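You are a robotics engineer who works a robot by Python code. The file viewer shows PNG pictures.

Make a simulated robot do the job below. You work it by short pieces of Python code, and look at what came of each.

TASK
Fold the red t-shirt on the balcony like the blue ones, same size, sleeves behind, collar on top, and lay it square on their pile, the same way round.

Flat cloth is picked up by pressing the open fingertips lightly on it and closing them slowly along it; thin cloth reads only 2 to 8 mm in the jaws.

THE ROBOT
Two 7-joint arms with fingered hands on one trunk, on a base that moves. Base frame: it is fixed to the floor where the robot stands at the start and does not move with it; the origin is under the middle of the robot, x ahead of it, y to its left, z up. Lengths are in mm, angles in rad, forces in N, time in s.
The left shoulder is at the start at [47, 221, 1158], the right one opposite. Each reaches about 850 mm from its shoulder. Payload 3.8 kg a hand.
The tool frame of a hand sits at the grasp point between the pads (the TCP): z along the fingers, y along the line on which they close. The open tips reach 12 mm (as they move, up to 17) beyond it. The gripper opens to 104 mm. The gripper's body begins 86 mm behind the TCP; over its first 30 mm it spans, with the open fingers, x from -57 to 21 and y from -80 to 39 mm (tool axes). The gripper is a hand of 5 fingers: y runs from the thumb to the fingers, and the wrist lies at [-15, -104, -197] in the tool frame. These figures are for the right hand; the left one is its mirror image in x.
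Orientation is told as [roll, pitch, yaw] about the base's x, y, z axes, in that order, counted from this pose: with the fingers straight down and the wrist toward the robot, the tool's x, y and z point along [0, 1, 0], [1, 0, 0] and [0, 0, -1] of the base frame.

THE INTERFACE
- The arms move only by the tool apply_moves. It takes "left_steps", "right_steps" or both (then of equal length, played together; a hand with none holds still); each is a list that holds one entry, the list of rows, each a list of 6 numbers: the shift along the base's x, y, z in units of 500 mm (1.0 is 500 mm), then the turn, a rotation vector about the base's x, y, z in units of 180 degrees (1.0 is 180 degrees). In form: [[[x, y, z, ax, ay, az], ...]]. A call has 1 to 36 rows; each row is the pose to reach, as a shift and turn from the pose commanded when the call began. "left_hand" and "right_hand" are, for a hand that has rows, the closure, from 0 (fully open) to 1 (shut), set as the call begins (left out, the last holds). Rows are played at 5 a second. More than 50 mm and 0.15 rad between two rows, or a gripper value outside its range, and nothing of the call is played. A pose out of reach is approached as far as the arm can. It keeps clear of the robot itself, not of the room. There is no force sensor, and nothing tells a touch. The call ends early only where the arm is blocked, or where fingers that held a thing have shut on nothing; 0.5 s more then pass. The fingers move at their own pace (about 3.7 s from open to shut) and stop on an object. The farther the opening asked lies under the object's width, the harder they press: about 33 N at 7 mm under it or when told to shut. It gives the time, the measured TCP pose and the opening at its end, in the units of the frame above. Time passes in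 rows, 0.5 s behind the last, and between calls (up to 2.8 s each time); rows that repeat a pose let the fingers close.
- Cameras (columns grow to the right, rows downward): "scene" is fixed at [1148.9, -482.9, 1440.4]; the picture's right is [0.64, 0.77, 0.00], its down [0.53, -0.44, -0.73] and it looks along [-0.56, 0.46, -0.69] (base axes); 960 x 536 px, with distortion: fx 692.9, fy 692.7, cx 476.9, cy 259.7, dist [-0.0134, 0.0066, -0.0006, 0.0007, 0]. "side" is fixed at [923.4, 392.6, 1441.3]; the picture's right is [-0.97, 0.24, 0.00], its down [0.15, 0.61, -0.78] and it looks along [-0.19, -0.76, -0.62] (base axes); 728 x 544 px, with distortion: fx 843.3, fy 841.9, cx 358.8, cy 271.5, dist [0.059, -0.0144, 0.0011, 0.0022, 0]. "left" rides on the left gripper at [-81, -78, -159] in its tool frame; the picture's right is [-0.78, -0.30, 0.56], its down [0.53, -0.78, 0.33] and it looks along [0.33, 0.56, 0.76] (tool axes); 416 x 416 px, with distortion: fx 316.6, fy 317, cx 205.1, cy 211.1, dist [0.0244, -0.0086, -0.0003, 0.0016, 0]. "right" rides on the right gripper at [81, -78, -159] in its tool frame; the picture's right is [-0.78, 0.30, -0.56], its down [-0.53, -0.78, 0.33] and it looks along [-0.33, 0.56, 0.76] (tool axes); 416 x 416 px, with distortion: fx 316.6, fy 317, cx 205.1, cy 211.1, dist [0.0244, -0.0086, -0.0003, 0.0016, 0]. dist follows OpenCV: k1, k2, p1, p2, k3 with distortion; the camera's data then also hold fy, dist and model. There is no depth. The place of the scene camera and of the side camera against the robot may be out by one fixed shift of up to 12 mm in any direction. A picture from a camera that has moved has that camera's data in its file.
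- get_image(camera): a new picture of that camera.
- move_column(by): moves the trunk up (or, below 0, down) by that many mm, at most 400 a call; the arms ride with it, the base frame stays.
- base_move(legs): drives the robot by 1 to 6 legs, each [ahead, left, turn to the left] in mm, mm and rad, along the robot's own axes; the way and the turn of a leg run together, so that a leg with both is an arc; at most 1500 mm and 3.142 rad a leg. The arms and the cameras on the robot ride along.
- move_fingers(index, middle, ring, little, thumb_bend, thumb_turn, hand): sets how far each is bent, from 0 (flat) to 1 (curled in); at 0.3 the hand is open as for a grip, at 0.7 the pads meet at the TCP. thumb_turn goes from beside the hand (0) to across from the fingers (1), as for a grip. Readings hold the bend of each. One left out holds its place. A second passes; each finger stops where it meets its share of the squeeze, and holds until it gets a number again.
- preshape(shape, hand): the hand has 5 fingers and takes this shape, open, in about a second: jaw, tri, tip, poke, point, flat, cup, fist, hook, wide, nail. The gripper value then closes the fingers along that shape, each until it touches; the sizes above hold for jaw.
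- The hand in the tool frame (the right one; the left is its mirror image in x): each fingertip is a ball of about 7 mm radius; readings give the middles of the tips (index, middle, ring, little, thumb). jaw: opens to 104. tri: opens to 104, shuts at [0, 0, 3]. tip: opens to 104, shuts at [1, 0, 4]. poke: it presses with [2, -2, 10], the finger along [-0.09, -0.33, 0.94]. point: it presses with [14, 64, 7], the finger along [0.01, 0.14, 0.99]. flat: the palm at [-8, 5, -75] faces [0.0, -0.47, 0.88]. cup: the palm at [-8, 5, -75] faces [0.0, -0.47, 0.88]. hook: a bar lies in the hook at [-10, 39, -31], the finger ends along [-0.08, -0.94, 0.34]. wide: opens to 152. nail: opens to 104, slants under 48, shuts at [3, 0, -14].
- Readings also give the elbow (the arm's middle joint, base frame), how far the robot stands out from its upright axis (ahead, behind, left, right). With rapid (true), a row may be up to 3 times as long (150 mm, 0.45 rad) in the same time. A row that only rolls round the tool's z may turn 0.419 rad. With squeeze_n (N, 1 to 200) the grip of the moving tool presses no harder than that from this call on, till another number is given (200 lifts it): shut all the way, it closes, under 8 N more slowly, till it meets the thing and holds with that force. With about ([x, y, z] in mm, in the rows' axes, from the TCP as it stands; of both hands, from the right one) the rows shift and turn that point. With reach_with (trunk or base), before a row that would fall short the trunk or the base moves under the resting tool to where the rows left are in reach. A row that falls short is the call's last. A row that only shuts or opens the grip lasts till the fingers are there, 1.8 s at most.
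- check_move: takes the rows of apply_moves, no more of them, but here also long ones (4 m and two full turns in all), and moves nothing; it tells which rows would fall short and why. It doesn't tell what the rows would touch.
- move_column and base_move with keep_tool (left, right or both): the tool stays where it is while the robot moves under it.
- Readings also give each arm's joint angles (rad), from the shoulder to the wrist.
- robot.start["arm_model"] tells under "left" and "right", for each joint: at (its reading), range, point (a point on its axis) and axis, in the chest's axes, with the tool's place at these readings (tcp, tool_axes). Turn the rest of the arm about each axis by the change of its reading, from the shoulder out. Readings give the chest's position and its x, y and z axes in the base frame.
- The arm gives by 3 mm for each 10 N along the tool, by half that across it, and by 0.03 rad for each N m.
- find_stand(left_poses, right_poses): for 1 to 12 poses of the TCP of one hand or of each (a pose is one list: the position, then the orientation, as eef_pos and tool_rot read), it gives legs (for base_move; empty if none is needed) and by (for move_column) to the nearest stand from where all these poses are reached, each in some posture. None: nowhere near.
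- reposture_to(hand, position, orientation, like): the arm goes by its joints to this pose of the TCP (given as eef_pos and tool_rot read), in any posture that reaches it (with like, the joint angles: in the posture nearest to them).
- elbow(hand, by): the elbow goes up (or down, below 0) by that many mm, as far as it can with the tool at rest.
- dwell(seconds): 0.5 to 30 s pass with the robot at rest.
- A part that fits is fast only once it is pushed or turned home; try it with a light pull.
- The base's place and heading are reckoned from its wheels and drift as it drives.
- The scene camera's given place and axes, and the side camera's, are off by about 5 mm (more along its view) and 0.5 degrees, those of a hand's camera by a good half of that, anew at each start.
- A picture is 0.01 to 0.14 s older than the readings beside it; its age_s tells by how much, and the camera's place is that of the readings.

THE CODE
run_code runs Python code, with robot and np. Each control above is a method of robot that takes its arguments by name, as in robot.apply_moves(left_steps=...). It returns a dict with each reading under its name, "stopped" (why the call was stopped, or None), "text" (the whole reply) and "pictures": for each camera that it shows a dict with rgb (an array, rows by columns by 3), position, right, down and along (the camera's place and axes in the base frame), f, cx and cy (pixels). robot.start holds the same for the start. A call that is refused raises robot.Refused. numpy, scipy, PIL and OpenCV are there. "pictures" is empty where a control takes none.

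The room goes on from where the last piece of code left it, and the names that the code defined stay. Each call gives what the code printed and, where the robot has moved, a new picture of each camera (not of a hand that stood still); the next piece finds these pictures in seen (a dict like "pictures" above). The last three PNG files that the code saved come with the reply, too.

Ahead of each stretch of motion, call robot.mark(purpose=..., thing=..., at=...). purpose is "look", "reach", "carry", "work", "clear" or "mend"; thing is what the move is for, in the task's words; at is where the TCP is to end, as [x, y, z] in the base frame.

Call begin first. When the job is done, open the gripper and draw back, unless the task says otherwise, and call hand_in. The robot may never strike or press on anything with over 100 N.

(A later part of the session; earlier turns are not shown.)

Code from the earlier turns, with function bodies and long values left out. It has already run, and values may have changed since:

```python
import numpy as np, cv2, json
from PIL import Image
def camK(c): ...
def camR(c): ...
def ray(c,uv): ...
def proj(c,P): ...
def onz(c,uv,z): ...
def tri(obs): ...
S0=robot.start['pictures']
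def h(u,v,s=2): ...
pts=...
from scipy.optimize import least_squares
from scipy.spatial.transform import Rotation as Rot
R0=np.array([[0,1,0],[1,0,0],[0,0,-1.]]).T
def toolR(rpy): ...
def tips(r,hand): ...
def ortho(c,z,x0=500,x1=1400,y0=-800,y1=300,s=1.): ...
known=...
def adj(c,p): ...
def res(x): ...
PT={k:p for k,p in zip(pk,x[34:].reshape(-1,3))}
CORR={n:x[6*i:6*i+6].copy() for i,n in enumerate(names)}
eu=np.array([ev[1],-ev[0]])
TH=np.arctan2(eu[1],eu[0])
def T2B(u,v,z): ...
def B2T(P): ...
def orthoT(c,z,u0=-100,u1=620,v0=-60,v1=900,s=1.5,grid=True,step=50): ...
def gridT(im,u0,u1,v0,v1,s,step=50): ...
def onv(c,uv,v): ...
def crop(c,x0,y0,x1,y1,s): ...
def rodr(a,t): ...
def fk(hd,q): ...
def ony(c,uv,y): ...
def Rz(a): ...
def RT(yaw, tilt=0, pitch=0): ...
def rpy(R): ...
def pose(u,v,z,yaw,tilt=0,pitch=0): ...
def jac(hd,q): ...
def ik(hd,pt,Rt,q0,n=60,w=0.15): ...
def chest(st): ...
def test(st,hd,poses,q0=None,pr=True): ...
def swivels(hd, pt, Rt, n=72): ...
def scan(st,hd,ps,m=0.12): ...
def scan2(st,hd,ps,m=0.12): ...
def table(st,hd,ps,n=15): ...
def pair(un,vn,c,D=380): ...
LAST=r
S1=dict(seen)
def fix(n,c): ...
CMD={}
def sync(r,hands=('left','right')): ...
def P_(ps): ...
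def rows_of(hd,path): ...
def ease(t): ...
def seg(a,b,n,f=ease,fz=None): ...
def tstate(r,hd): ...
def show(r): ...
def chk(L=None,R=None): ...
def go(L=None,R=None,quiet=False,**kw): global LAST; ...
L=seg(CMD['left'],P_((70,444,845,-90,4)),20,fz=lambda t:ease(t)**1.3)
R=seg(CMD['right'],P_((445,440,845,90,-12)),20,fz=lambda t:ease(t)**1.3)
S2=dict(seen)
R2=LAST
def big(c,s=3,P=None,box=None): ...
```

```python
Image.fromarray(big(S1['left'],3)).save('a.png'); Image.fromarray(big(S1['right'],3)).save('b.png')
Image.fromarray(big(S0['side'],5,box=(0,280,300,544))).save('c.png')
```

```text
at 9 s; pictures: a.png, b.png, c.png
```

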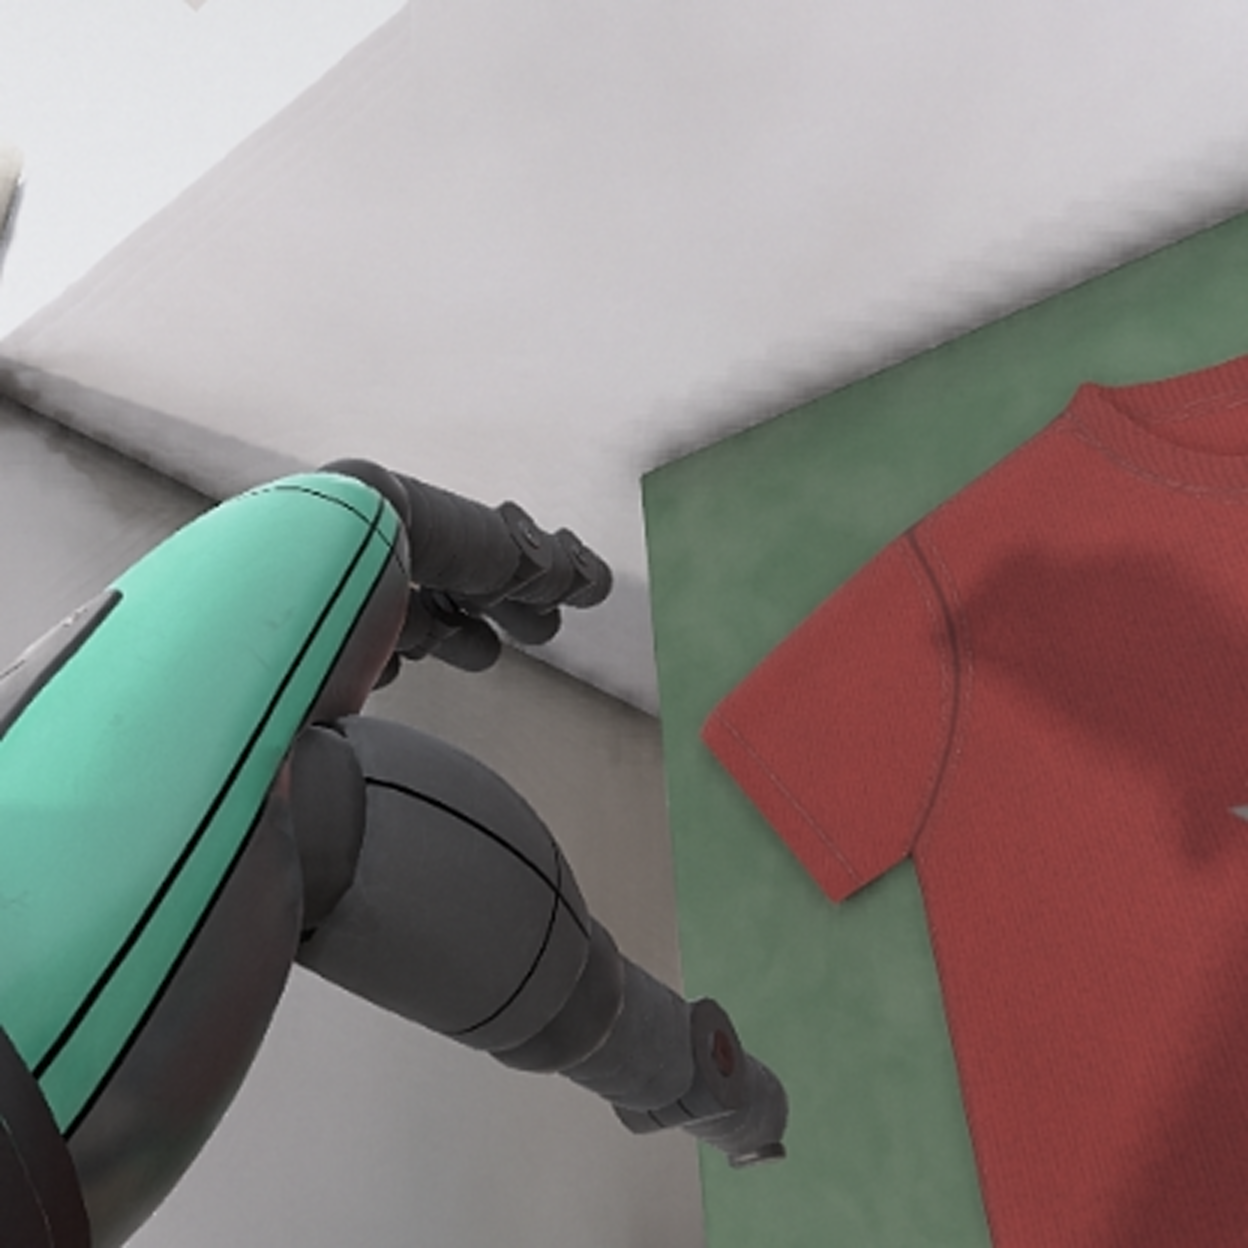

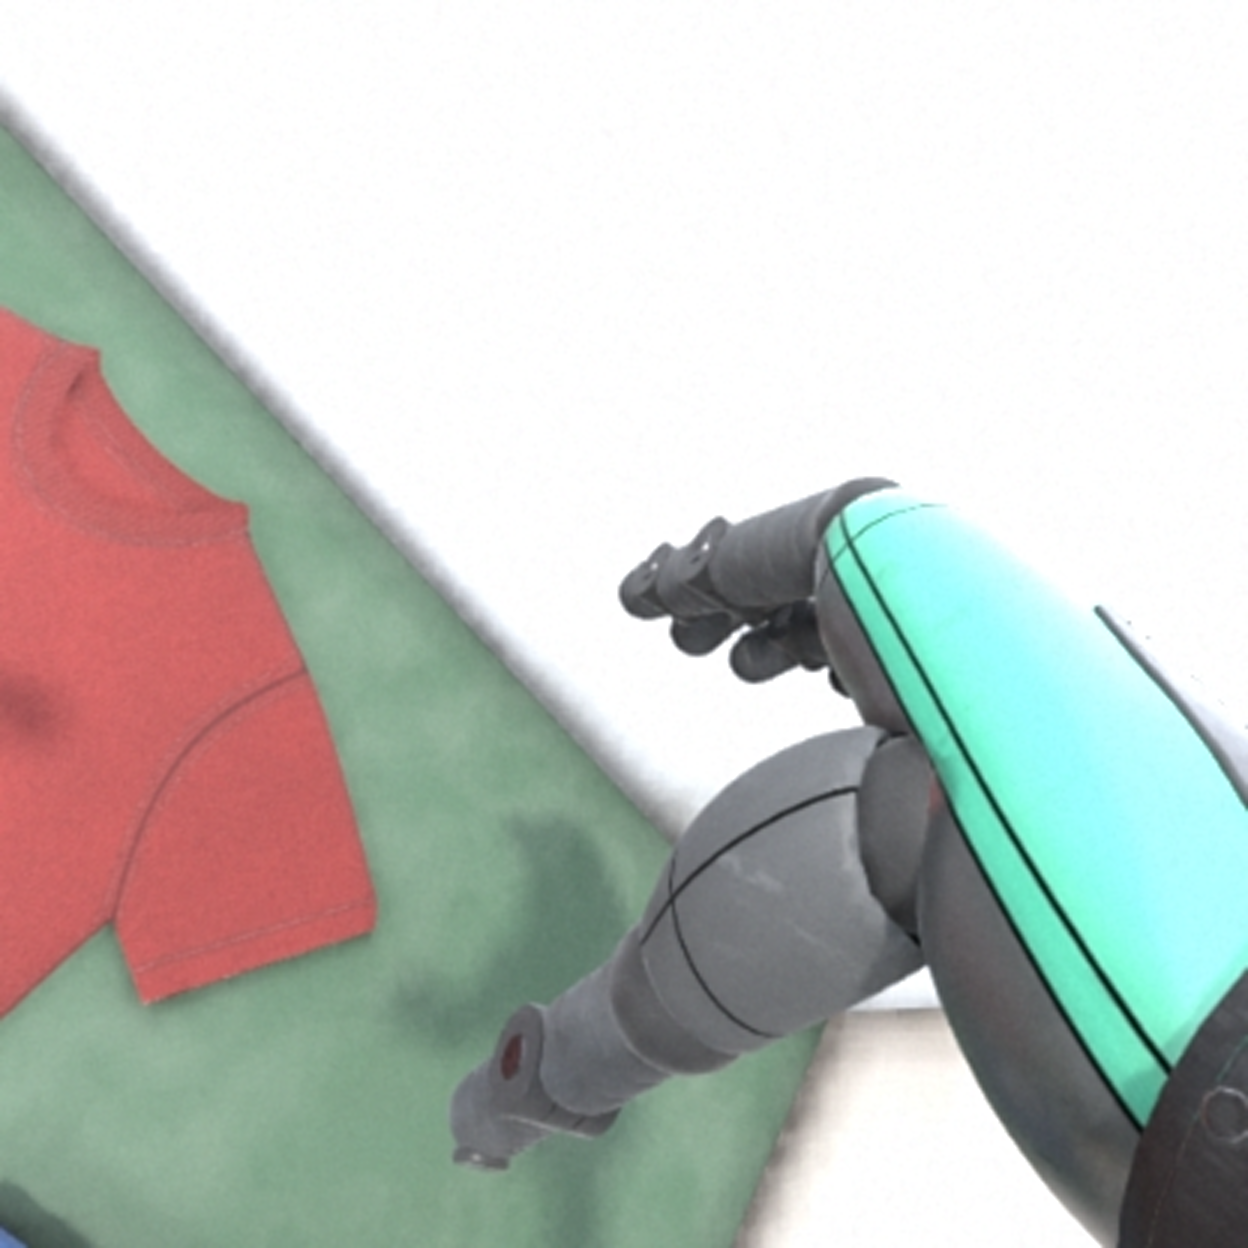

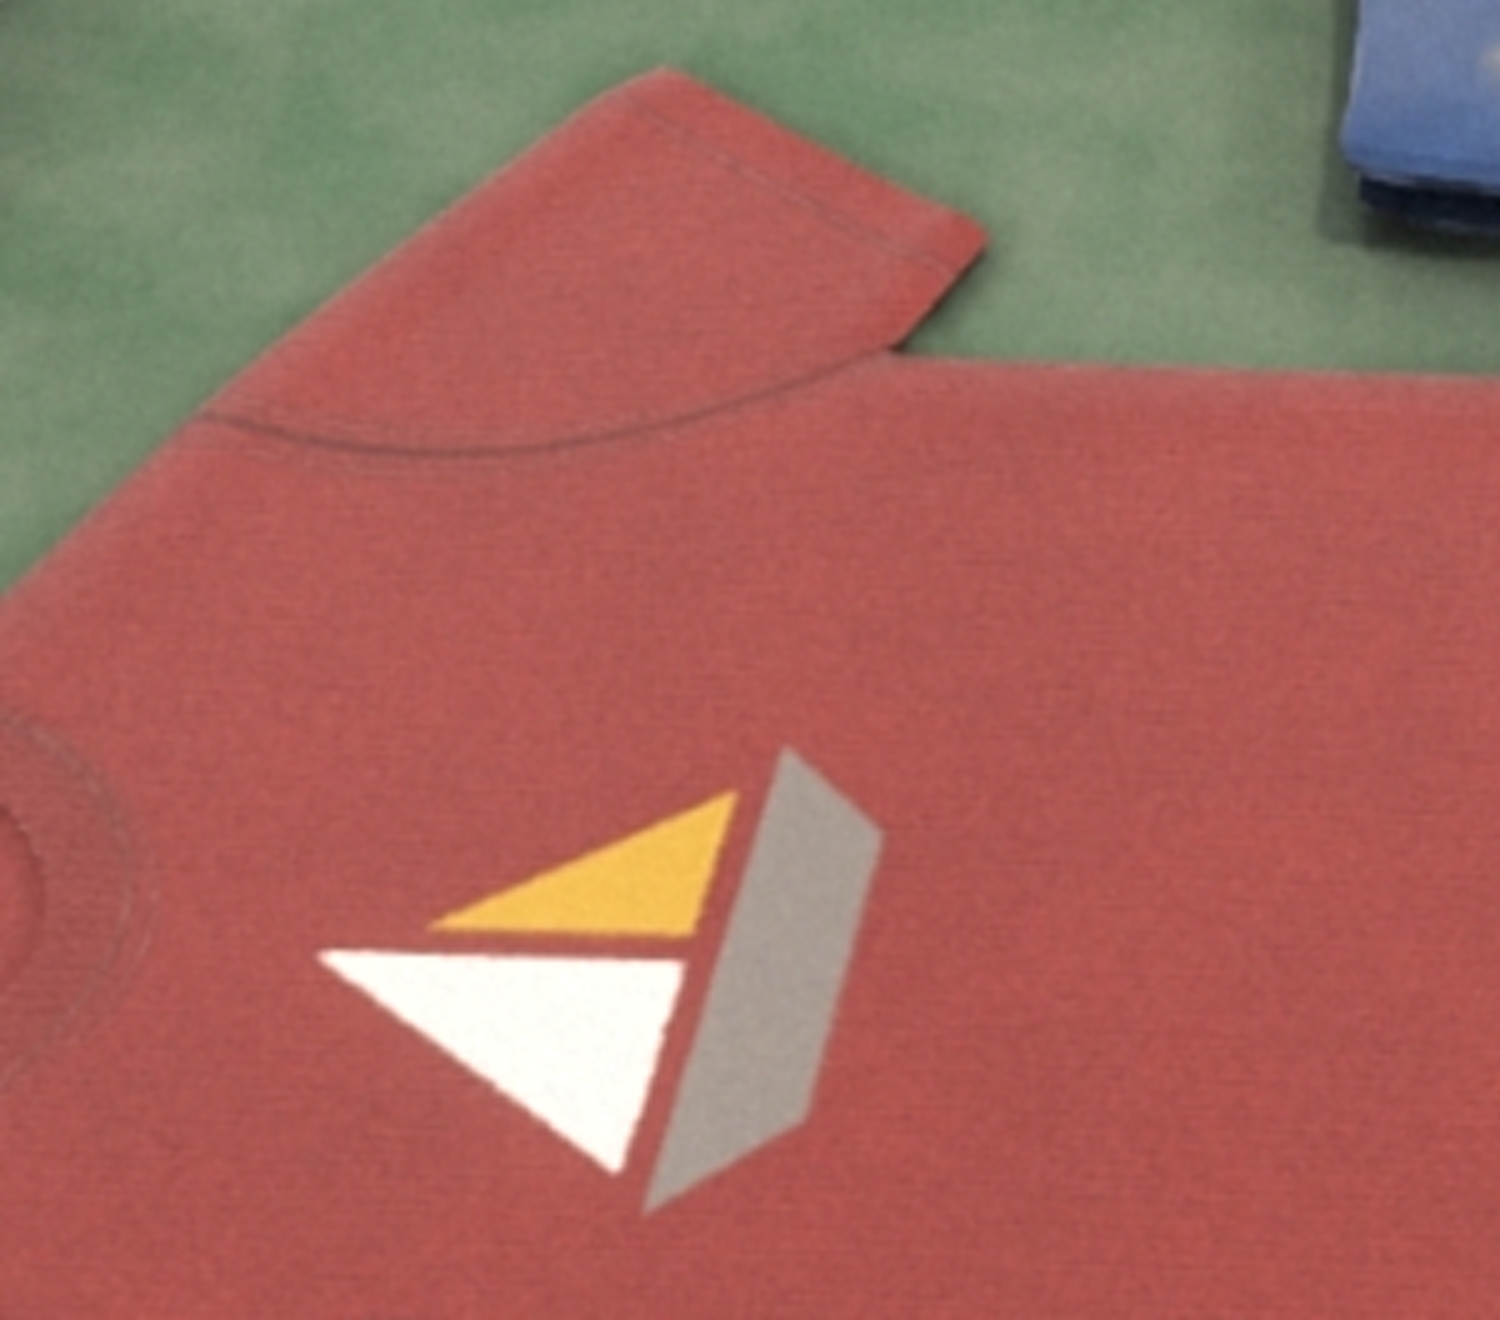

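```python
def sd5(u,v): a=h(u,v,5); return (a[0],a[1]+280)
OB=[]  # (view, name, uv, sigma)
for k,o in pts.items():
    for c,uv in o.items():
        if c=='side' and k in('sailW','hullL','hullR','slvR1','slvR2'): continue
        OB.append(((0,c),k,h(*uv),1.5 if k.startswith('bl') else .7))
for k,uv in dict(sailTip=(314,956),sailW=(620,1177),sailWin=(686,961),yTip=(426,928),yOut=(739,791),yIn=(694,937),hullR=(785,744),hullRb=(885,832),hullLb=(809,1119),hullL=(641,1217),slvR2=(666,65),slvR1=(991,236),pitR=(890,351),seamR=(205,411)).items(): OB.append(((0,'side'),k,sd5(*uv),.5))
for k,uv in dict(sailTip=(393,439),sailW=(269,141),sailWin=(167,236),yTip=(328,406),yOut=(66,343),yIn=(157,251),hullL=(263,106),hullLb=(137,60),colR=(599,816),seamR=(372,1049),seamL=(675,325),tabFL=(845,308)).items(): OB.append(((2,'right'),k,h(*uv,3),.7))
for k,uv in dict(tabFL=(641,477),colL=(1085,383),seamL=(909,532),slvL2=(701,736),slvL1=(838,904),pitL=(913,855),hullL=(1228,811)).items(): OB.append(((1,'left'),k,h(*uv,3),.7))
for k,uv in dict(colL=(99,350),colR=(247,506),seamR=(303,670),slvR2=(376,930),slvR1=(146,1003),pitR=(114,917)).items(): OB.append(((1,'right'),k,h(*uv,3),.7))
for k,uv in dict(hemR=(730,587),bl_tip=(378,400),bl_sh=(480,124),bl_c1=(641,432),bl_col=(408,178)).items(): OB.append(((2,'left'),k,h(*uv,3),2 if k.startswith('bl') else .5))
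OB+=[((0,'scene'),'pitL',h(1556,903),.7),((0,'scene'),'hullLb',h(1313,949),.7),((0,'scene'),'hullRb',h(1202,995),.7),((0,'scene'),'sailWin',h(1290,1024),.7),((0,'scene'),'yIn',h(1281,1030),.7),((0,'scene'),'yOut',h(1217,1056),.7),((0,'left'),'tabFL',h(385,15),.7)]
LN=[((2,'left'),h(567,0,3),'tabR','tabL'),((2,'left'),h(1248,1030,3),'tabR','tabL'),((2,'left'),h(1056,1247,3),'hemR','hemL')]
FT=[('left',0,(622,680)),('left',1,(565,716)),('left',2,(501,742)),('left',4,(692,943)),('right',0,(609,689)),('right',1,(666,726)),('right',2,(730,752)),('right',4,(545,949))]
SS=[S0,S1,S2]
RD={0:robot.start,2:R2}
TP={(0,'left'):np.array(robot.start['left_eef_pos']),(0,'right'):np.array(robot.start['right_eef_pos']),(1,'left'):np.array([1021.8,20.2,1021.6]),(1,'right'):np.array([966.9,-350.7,1095.3]),(2,'left'):np.array(R2['left_eef_pos']),(2,'right'):np.array(R2['right_eef_pos'])}
nm=sorted({o[1] for o in OB}); 
def P0of(k):
    if k in PT: return PT[k]
    v,_,uv,_=[o for o in OB if o[1]==k][0]; return onz(fix(v[1],SS[v[0]][v[1]]),uv,784)
def mv(c,R,t,piv):
    c=dict(c); c['position']=piv+R@(np.array(c['position'])-piv)+t
    for k in ['right','down','along']: c[k]=R@np.array(c[k])
    return c
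def mount(c,p):
    Rc=camR(c).T; return adj(c,np.r_[Rc@p[:3],Rc@p[3:]])
def unpack(x):
    d={};i=0
    for k,n in [('scene',6),('side',6),('sh',3),('mleft',6),('mright',6),('Aleft',6),('Aright',6),('Bleft',6),('Bright',6),('od',3),('zt',1)]: d[k]=x[i:i+n]; i+=n
    d['P']=dict(zip(nm,x[i:].reshape(-1,3))); return d
PIV=np.array([430.3,-104.9,0])
def world(d,v,c):
    e=d[('B' if v[0]==2 else 'A')+v[1]]; c=mv(c,Rot.from_rotvec(e[3:]).as_matrix(),e[:3],TP[v])
    if v[0]>0: c=mv(c,Rz(d['od'][2]),np.r_[d['od'][:2],0],PIV)
    return c
def wpt(d,v,p): return world(d,v,dict(position=p,right=np.zeros(3),down=np.zeros(3),along=np.zeros(3)))['position']
def cam(d,v):
    c=SS[v[0]][v[1]]
    return adj(c,d[v[1]]) if v[1] in('scene','side') else world(d,v,mount(c,d['m'+v[1]]))
views=sorted({o[0] for o in OB})
def res2(x):
    d=unpack(x); C={v:cam(d,v) for v in views}; r=[]
    for n in('scene','side'): r+=list((d[n][:3]-d['sh'])/4)+list(d[n][3:]/.006)
    r+=list(d['sh']/6)+list(d['od']/[6,6,.006])
    for hd in('left','right'):
        r+=list(d['m'+hd]/np.r_[2,2,2.5,[.0035]*3])
        for a in 'AB': r+=list(d[a+hd]/np.r_[[2.3]*3,[.005]*3])
    for v in views:
        ob=[o for o in OB if o[0]==v]
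        r+=list(((proj(C[v],[d['P'][o[1]] for o in ob])-np.array([o[2] for o in ob]))/np.array([[o[3]] for o in ob])).ravel())
    for k,p in d['P'].items():
        if k.startswith('tab'): r.append((p[2]-d['zt'][0])/.4)
        elif not k.startswith('bl'): r.append((p[2]-d['zt'][0]-3.5)/(0.6 if k[:2] in('sa','hu','yT','yO','yI') else 1.5))
    for v,uv,a,b in LN:
        o,w=ray(C[v],uv); n=np.cross(w,d['P'][b]-d['P'][a]); r.append((d['P'][a]-o)@n/np.linalg.norm(n)/.7)
    for hd,i,uv in FT: r+=list((proj(C[(2,hd)],wpt(d,(2,hd),tips(R2,hd)[i]))[0]-h(*uv,3))/1.3)
    for c,hd,p,uv in known: r+=list((proj(C[(0,c)],wpt(d,(0,'left' if hd=='L' else 'right'),p))[0]-uv)/2)
    return np.array(r)
x0=np.r_[CORR['scene'],CORR['side'],np.zeros(3+36+3),781,np.ravel([P0of(k) for k in nm])]
sol=least_squares(res2,x0,x_scale='jac',loss='soft_l1',max_nfev=25); D=unpack(sol.x)
print(sol.cost,len(sol.fun))
for k,v in D.items():
    if k!='P': print(k,v[:3].round(3).tolist(),np.degrees(v[3:]).round(2).tolist())
for k in nm: print(k,B2T(D['P'][k]),end='; ')
for hd in('left','right'): print('\n',hd,'true tcp',B2T(wpt(D,(2,hd),TP[(2,hd)])),'told',B2T(TP[(2,hd)]))
```

```text
41.23366111754156 300
scene [-2.323, 3.454, -9.947] [0.01, 0.38, -0.23]
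side [-0.828, 5.405, -6.708] [0.22, 0.12, -0.01]
sh [-1.281, 3.662, -7.035] []
mleft [-1.803, 0.023, -1.652] [-0.01, 0.05, 0.04]
mright [0.514, -0.153, -7.684] [0.15, 0.13, 0.1]
Aleft [-1.309, -4.762, -3.634] [-0.14, 0.44, -0.17]
Aright [0.627, 1.698, 1.309] [0.23, -0.21, 0.08]
Bleft [-0.417, -2.444, -0.092] [-0.12, -0.0, 0.06]
Bright [1.296, 3.474, 2.144] [0.2, -0.33, -0.05]
od [-6.172, -2.499, -0.004] []
zt [777.631] []
bl_c1 [ 39.5 322.7 812. ]; bl_c2 [208.9 326.6 812.1]; bl_col [ 85.2 111.9 810.5]; bl_sh [ 44.8 135.7 814.6]; bl_tip [130.  218.8 813.4]; bl_w [175.3 290.3 816.9]; bl_y [ 92.6 286.6 814.9]; colL [495.6 581.  780.5]; colR [494.6 472.8 780.9]; hemL [ 47.2 693.2 781.3]; hemR [ 47.8 363.3 781.8]; hullL [304.6 582.7 781.1]; hullLb [280.1 561.2 781.1]; hullR [304.6 474.  781.4]; hullRb [280.  495.3 781.4]; pitL [308.5 694.8 780.5]; pitR [308.5 360.5 780.4]; sailTip [381.5 528.3 780.9]; sailW [311.1 574.6 781.2]; sailWin [310.6 527.2 781.2]; seamL [451.5 667.8 782.1]; seamR [450.9 387.6 782.3]; slvL1 [293.2 731.1 781.6]; slvL2 [384.2 787.2 779.8]; slvR1 [292.9 324.  781.5]; slvR2 [382.  267.4 781.3]; tabFL [547.6 808.5 777.5]; tabL [ -0.7 810.  777.6]; tabR [ -2.6  -3.8 777.5]; yIn [311.  521.5 781.1]; yOut [311.  485.8 781.1]; yTip [362.3 521.2 781. ]; 
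 left true tcp [ 65.5 435.9 844.2] told [ 70.2 443.9 844.3]

 right true tcp [440.4 436.4 846.7] told [445.1 440.  844.6]
at 9 s; pictures: none, as the robot has not moved
```

```python
CORR['scene']=D['scene'].copy(); CORR['side']=D['side'].copy(); MOUNT={'left':D['mleft'].copy(),'right':D['mright'].copy()}
def fix(n,c): return adj(c,CORR[n]) if n in('scene','side') else mount(c,MOUNT[n])
ZT=777.6
L=seg(CMD['left'],P_((70,446,793,-90,2)),7); R=seg(CMD['right'],P_((450,442,791.5,90,-9)),7)
r=go(L,R)
```

```text
t 10.9 stopped None chest [438.8, -101.7, 1163.2]
  left [ 70.7 446.2 793. ] [-90.    1.9   0. ] cmd [ 70. 446. 793.] gap 44.8 elbow [-144.0, 789.0, 945.0] q [0.74, 0.5, -1.09, 1.98, 1.17, -1.26, -0.72]
     tips [[-5.7, 28.9, 3.8], [11.3, 29.9, 4.6], [27.6, 29.1, 0.0], [43.4, 32.0, -12.7], [0.3, -29.4, 2.0]] z [789.  788.8 793.9 807.1 791. ]
  right [450.2 441.9 790.9] [90.1 -9.1  0.3] cmd [450.  442.  791.5] gap 44.0 elbow [127.0, 227.0, 1031.0] q [1.16, 0.25, -0.6, 0.6, 1.21, -1.17, -1.36]
     tips [[5.3, 28.7, 3.7], [-10.6, 29.9, 3.8], [-27.2, 29.3, -0.6], [-41.9, 31.7, -12.4], [0.6, -29.5, 2.4]] z [786.3 788.7 795.7 809.6 788.6]
at 11 s; pictures: scene, right, left, side
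```

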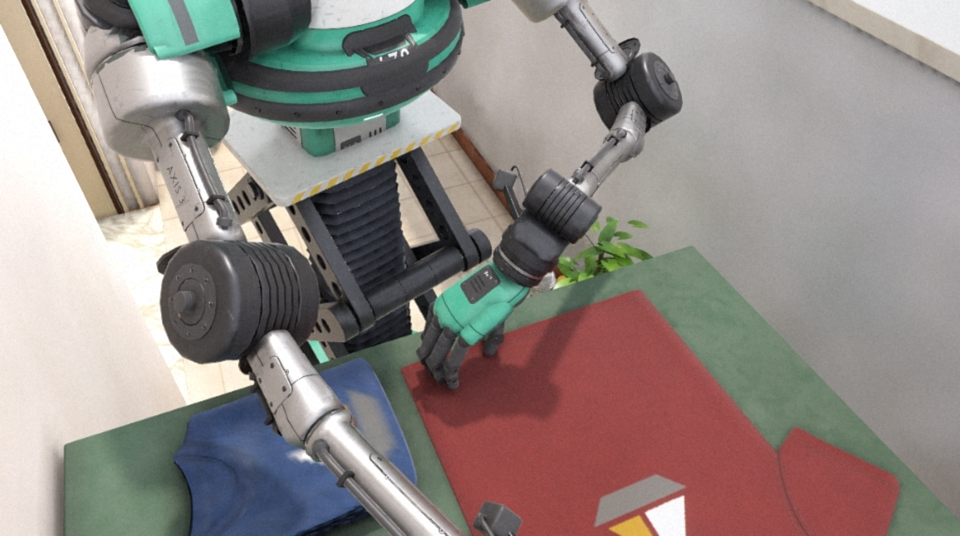

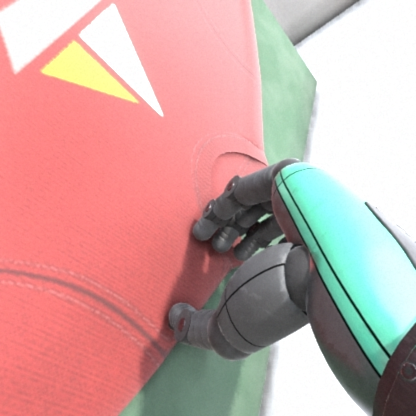

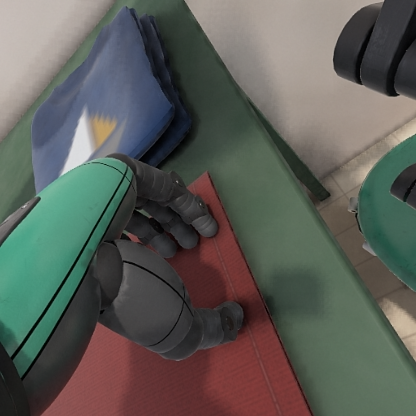

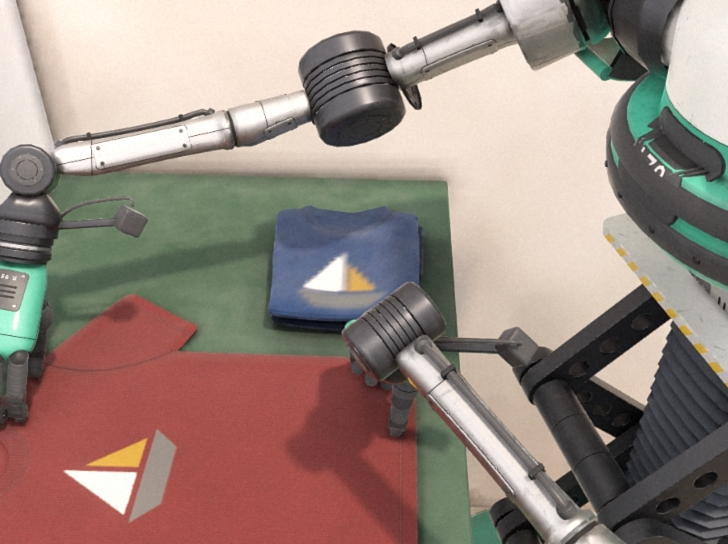

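```python
S3=dict(seen)
L=seg(CMD['left'],P_((70,446,789,-90,2)),3); R=seg(CMD['right'],P_((450,442,787.5,90,-8)),3)
r=go(L,R)
def pair_img(r,fn='a.png',box=(130,150,330,400),s=4):
    Image.fromarray(np.hstack([big(r['pictures']['left'],s,box=box),big(r['pictures']['right'],s,box=(416-box[2],box[1],416-box[0],box[3]))])).save(fn)
pair_img(r)
```

```text
t 12.0 stopped None chest [438.0, -101.4, 1163.5]
  left [ 70.3 445.7 792.7] [-89.9   2.1   0. ] cmd [ 70. 446. 789.] gap 44.0 elbow [-144.0, 789.0, 945.0] q [0.73, 0.5, -1.09, 1.98, 1.16, -1.25, -0.72]
     tips [[-5.7, 28.9, 3.8], [11.5, 28.8, 3.8], [27.6, 29.1, 0.0], [43.4, 32.0, -12.7], [-0.2, -31.3, 3.2]] z [788.7 789.3 793.7 807.  789.5]
  right [450.  442.5 787.8] [90.1 -8.3 -0.1] cmd [450.  442.  787.5] gap 44.3 elbow [128.0, 234.0, 1036.0] q [1.18, 0.23, -0.6, 0.53, 1.22, -1.17, -1.4]
     tips [[5.3, 28.7, 3.7], [-10.6, 29.9, 3.8], [-27.2, 29.3, -0.6], [-41.9, 31.7, -12.4], [0.6, -29.5, 2.4]] z [783.4 785.6 792.4 806.2 785.3]
Traceback (most recent call last):
  File "code24", line 7, in <module>
    pair_img(r)
    ~~~~~~~~^^^
  File "code24", line 6, in pair_img
    Image.fromarray(np.hstack([big(r['pictures']['left'],s,box=box),big(r['pictures']['right'],s,box=(416-box[2],box[1],416-box[0],box[3]))])).save(fn)
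                                   ~~~~~~~~~~~~~^^^^^^^^
KeyError: 'left'
at 12 s; pictures: scene, right, side
```

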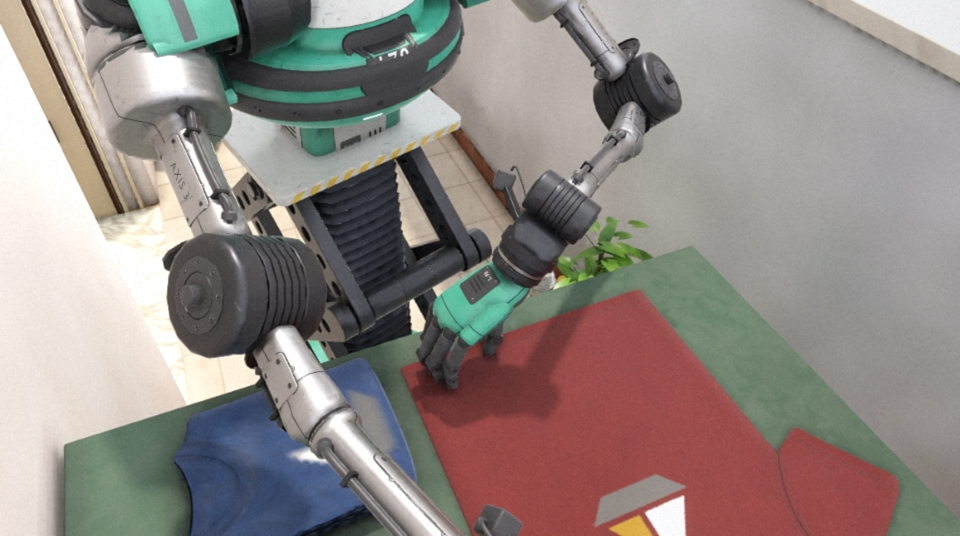

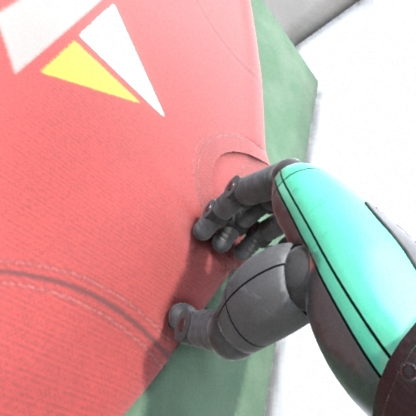

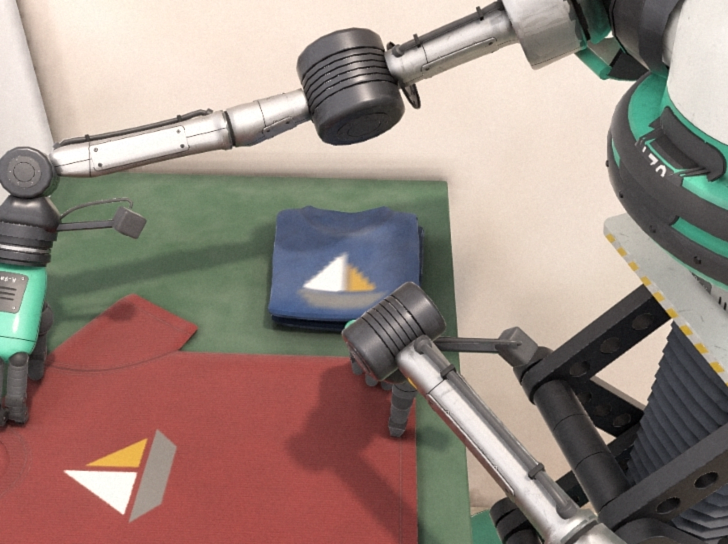

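```python
def pair_img(fn='a.png',box=(130,150,330,400),s=4):
    a=robot.get_image(camera='left')['pictures']['left']; b=robot.get_image(camera='right')['pictures']['right']
    Image.fromarray(np.hstack([big(a,s,box=box),big(b,s,box=(416-box[2],box[1],416-box[0],box[3]))])).save(fn)
    return a,b
pl=P_((70,446,790.7,-90,2)); pr=P_((450,442,785.8,90,-6.5,-1))
r=go(seg(CMD['left'],pl,2),seg(CMD['right'],pr,2))
robot.mark(purpose='work',thing='red t-shirt, pinch the fold line',at=[float(a) for a in pl[0]])
r=go([pl]*10,[pr]*10,left_hand=1.0,right_hand=1.0)
_=pair_img()
```

```text
t 13.0 stopped None chest [438.0, -101.4, 1163.4]
  left [ 70.1 446.1 792.9] [-90.    2.1  -0.3] cmd [ 70.  446.  790.7] gap 44.8 elbow [-145.0, 789.0, 945.0] q [0.73, 0.5, -1.09, 1.98, 1.17, -1.25, -0.73]
     tips [[-5.7, 28.9, 3.8], [11.5, 28.8, 3.8], [27.6, 29.1, 0.0], [43.4, 32.0, -12.7], [-0.1, -30.4, 1.4]] z [789.  789.7 794.1 807.4 791.3]
  right [450.3 442.9 788.1] [89.8 -6.5 -0.7] cmd [450.  442.  785.8] gap 43.7 elbow [133.0, 246.0, 1050.0] q [1.23, 0.2, -0.58, 0.41, 1.24, -1.18, -1.44]
     tips [[5.3, 28.7, 3.7], [-10.6, 29.9, 3.8], [-27.2, 29.3, -0.6], [-41.9, 31.7, -12.4], [-0.2, -30.4, 4.4]] z [784.2 785.9 792.1 805.5 783.4]
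t 17.4 stopped None chest [438.0, -101.5, 1163.4]
  left [ 70.6 446.  793.6] [-90.    2.1  -0.2] cmd [ 70.  446.  790.7] gap 0.0 elbow [-144.0, 789.0, 945.0] q [0.73, 0.5, -1.09, 1.98, 1.17, -1.25, -0.72]
     tips [[-5.7, 4.6, 4.8], [11.6, 2.0, 4.4], [27.2, 0.1, 0.5], [43.4, 1.9, -11.8], [-0.2, -8.0, 3.7]] z [788.6 789.6 794.1 807.  789.9]
  right [450.3 442.2 788. ] [89.8 -6.6 -0.9] cmd [450.  442.  785.8] gap 0.0 elbow [133.0, 246.0, 1049.0] q [1.23, 0.2, -0.58, 0.41, 1.24, -1.18, -1.44]
     tips [[6.6, 3.9, 3.7], [-13.0, 1.7, 5.4], [-27.6, -0.1, 1.0], [-43.0, 2.2, -11.7], [-0.7, -10.3, 2.9]] z [783.6 784.2 790.2 804.6 785. ]
at 17 s; pictures: scene, right, left, side, a.png
```

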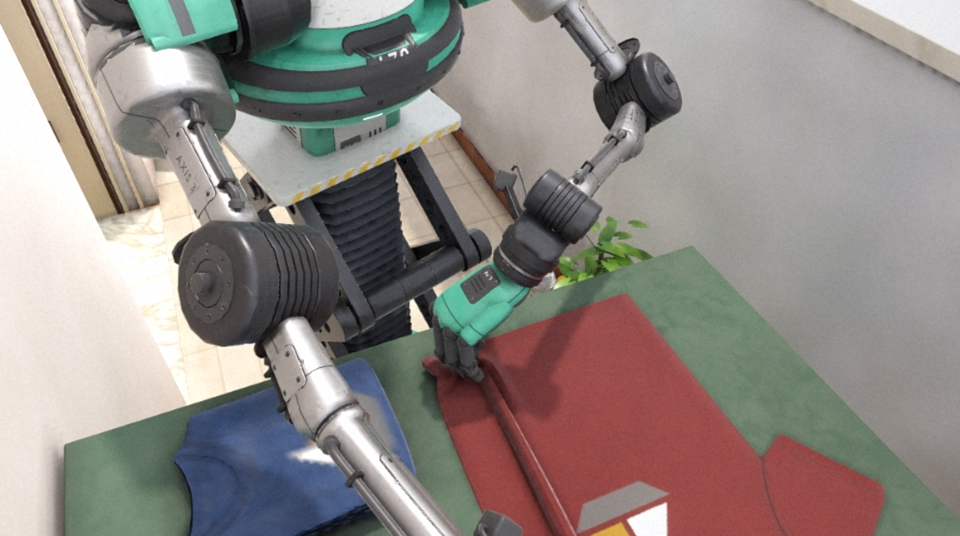

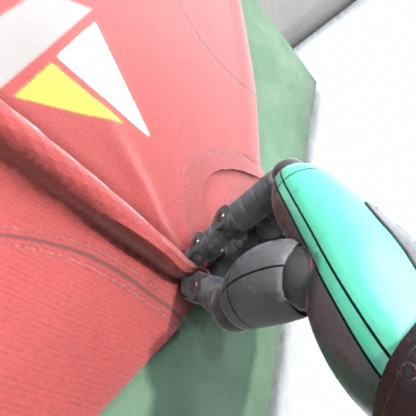

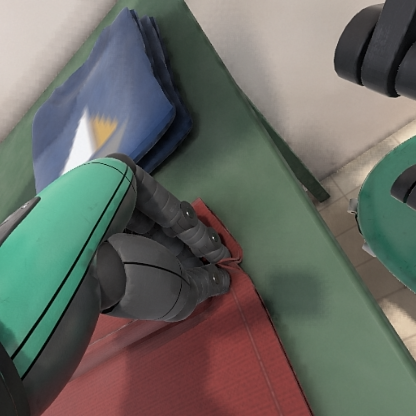

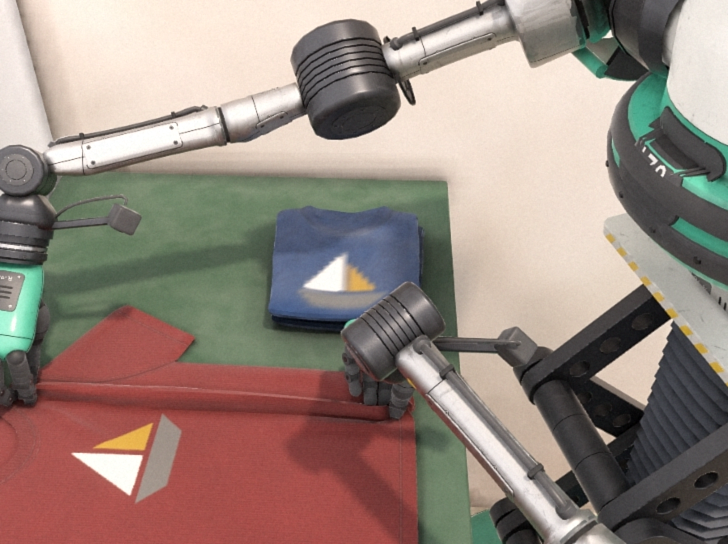

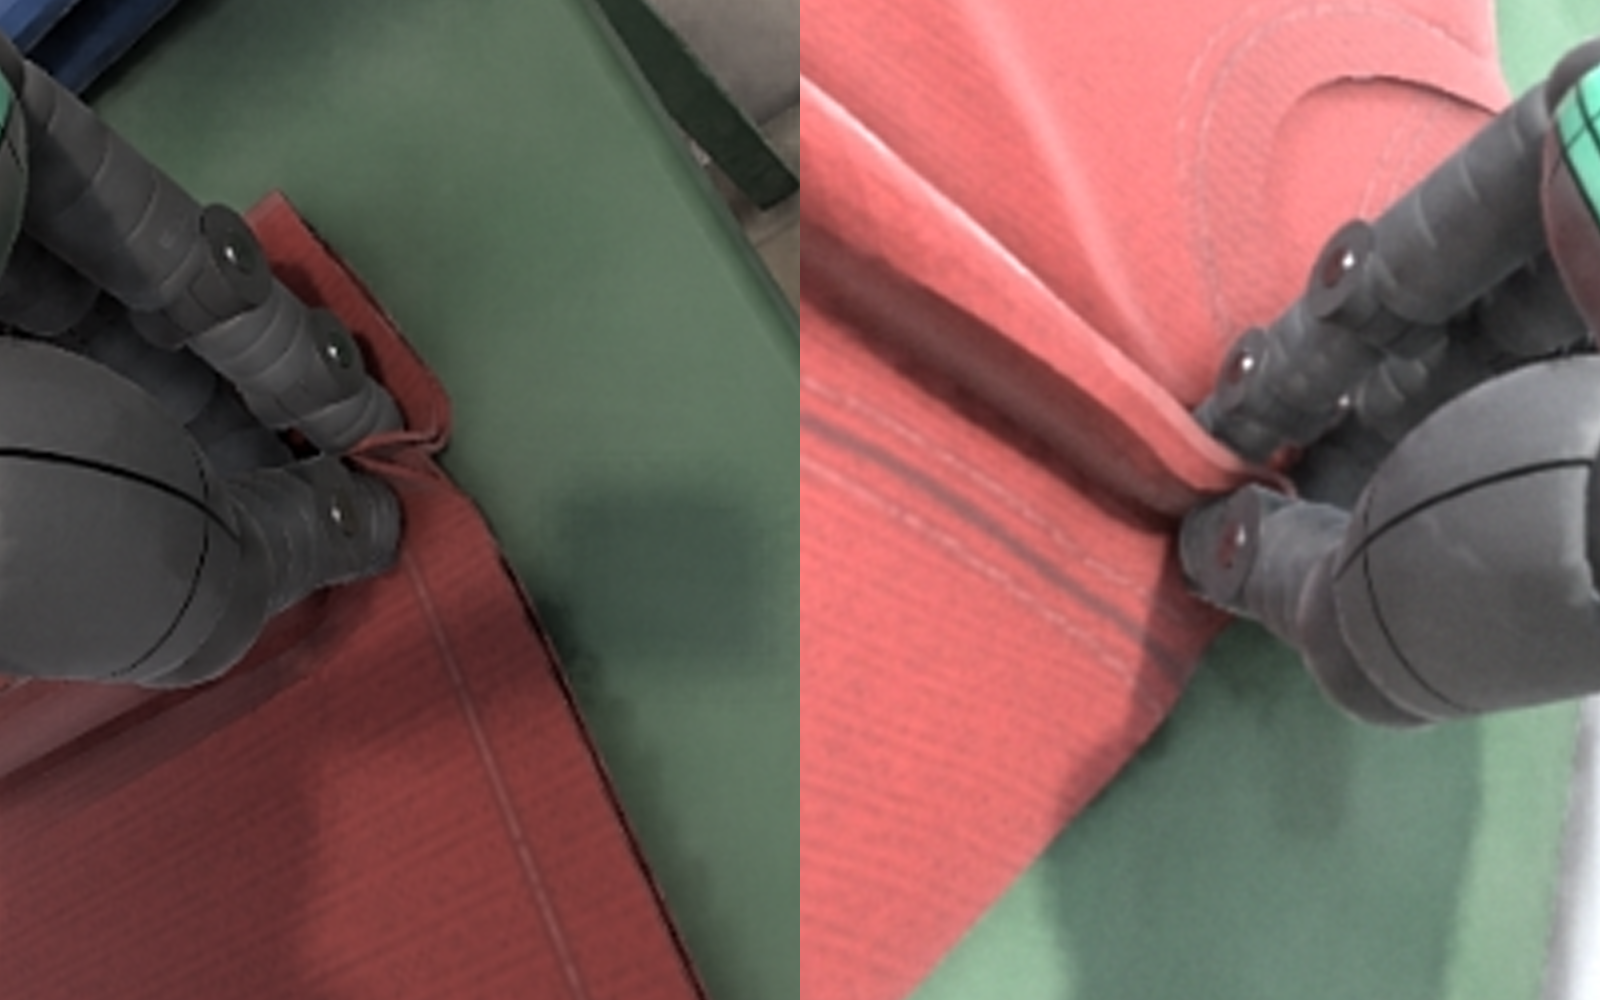

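```python
S4=dict(seen)
def tops(S,z=781,u0=0,u1=560,v0=220,v1=810,s=1.5,names=('scene','side'),step=50): return np.hstack([orthoT(fix(n,S[n]),z,u0,u1,v0,v1,s,step=step) for n in names])
Image.fromarray(tops(S4)).save('b.png')
robot.mark(purpose='work',thing='red t-shirt, lift by the fold line',at=[float(a) for a in T2B(70,410,1150)])
L=seg(CMD['left'],P_((68,436,900,-90,2)),10); R=seg(CMD['right'],P_((448,432,895,90,-8)),10)
chk(L,R); r=go(L,R); _=pair_img(box=(60,120,360,416),s=3)
```

```text
every row is in reach
left fingertips at the last pose, as now bent (base frame): [[735.0, -165.0, 895.0], [753.0, -168.0, 896.0], [768.0, -170.0, 900.0], [782.0, -176.0, 913.0], [744.0, -155.0, 896.0]]
right fingertips at the last pose, as now bent (base frame): [[1101.0, -270.0, 890.0], [1118.0, -278.0, 892.0], [1130.0, -283.0, 898.0], [1144.0, -286.0, 913.0], [1103.0, -286.0, 892.0]]
t 19.8 stopped None chest [438.9, -101.9, 1163.3]
  left [ 68.9 436.2 899.4] [-90.    1.9  -0.1] cmd [ 68. 436. 900.] gap 0.0 elbow [-104.0, 785.0, 970.0] q [0.89, 0.44, -1.0, 2.1, 1.28, -1.44, -0.52]
     tips [[-7.1, 6.6, 4.9], [11.6, 2.0, 4.4], [27.2, 0.1, 0.5], [43.4, 1.9, -11.8], [-0.2, -8.0, 3.7]] z [894.3 895.4 899.8 912.6 895.7]
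  right [449.  432.3 894.9] [89.9 -8.1 -0.1] cmd [448. 432. 895.] gap 0.0 elbow [136.0, 200.0, 1048.0] q [1.21, 0.35, -0.57, 0.86, 1.2, -1.37, -1.16]
     tips [[6.6, 3.9, 3.7], [-12.1, 2.3, 4.9], [-27.6, -0.1, 1.0], [-43.0, 2.2, -11.7], [0.3, -8.6, 3.1]] z [890.3 891.8 897.8 912.5 891.8]
at 20 s; pictures: scene, right, left, side, b.png, a.png
```

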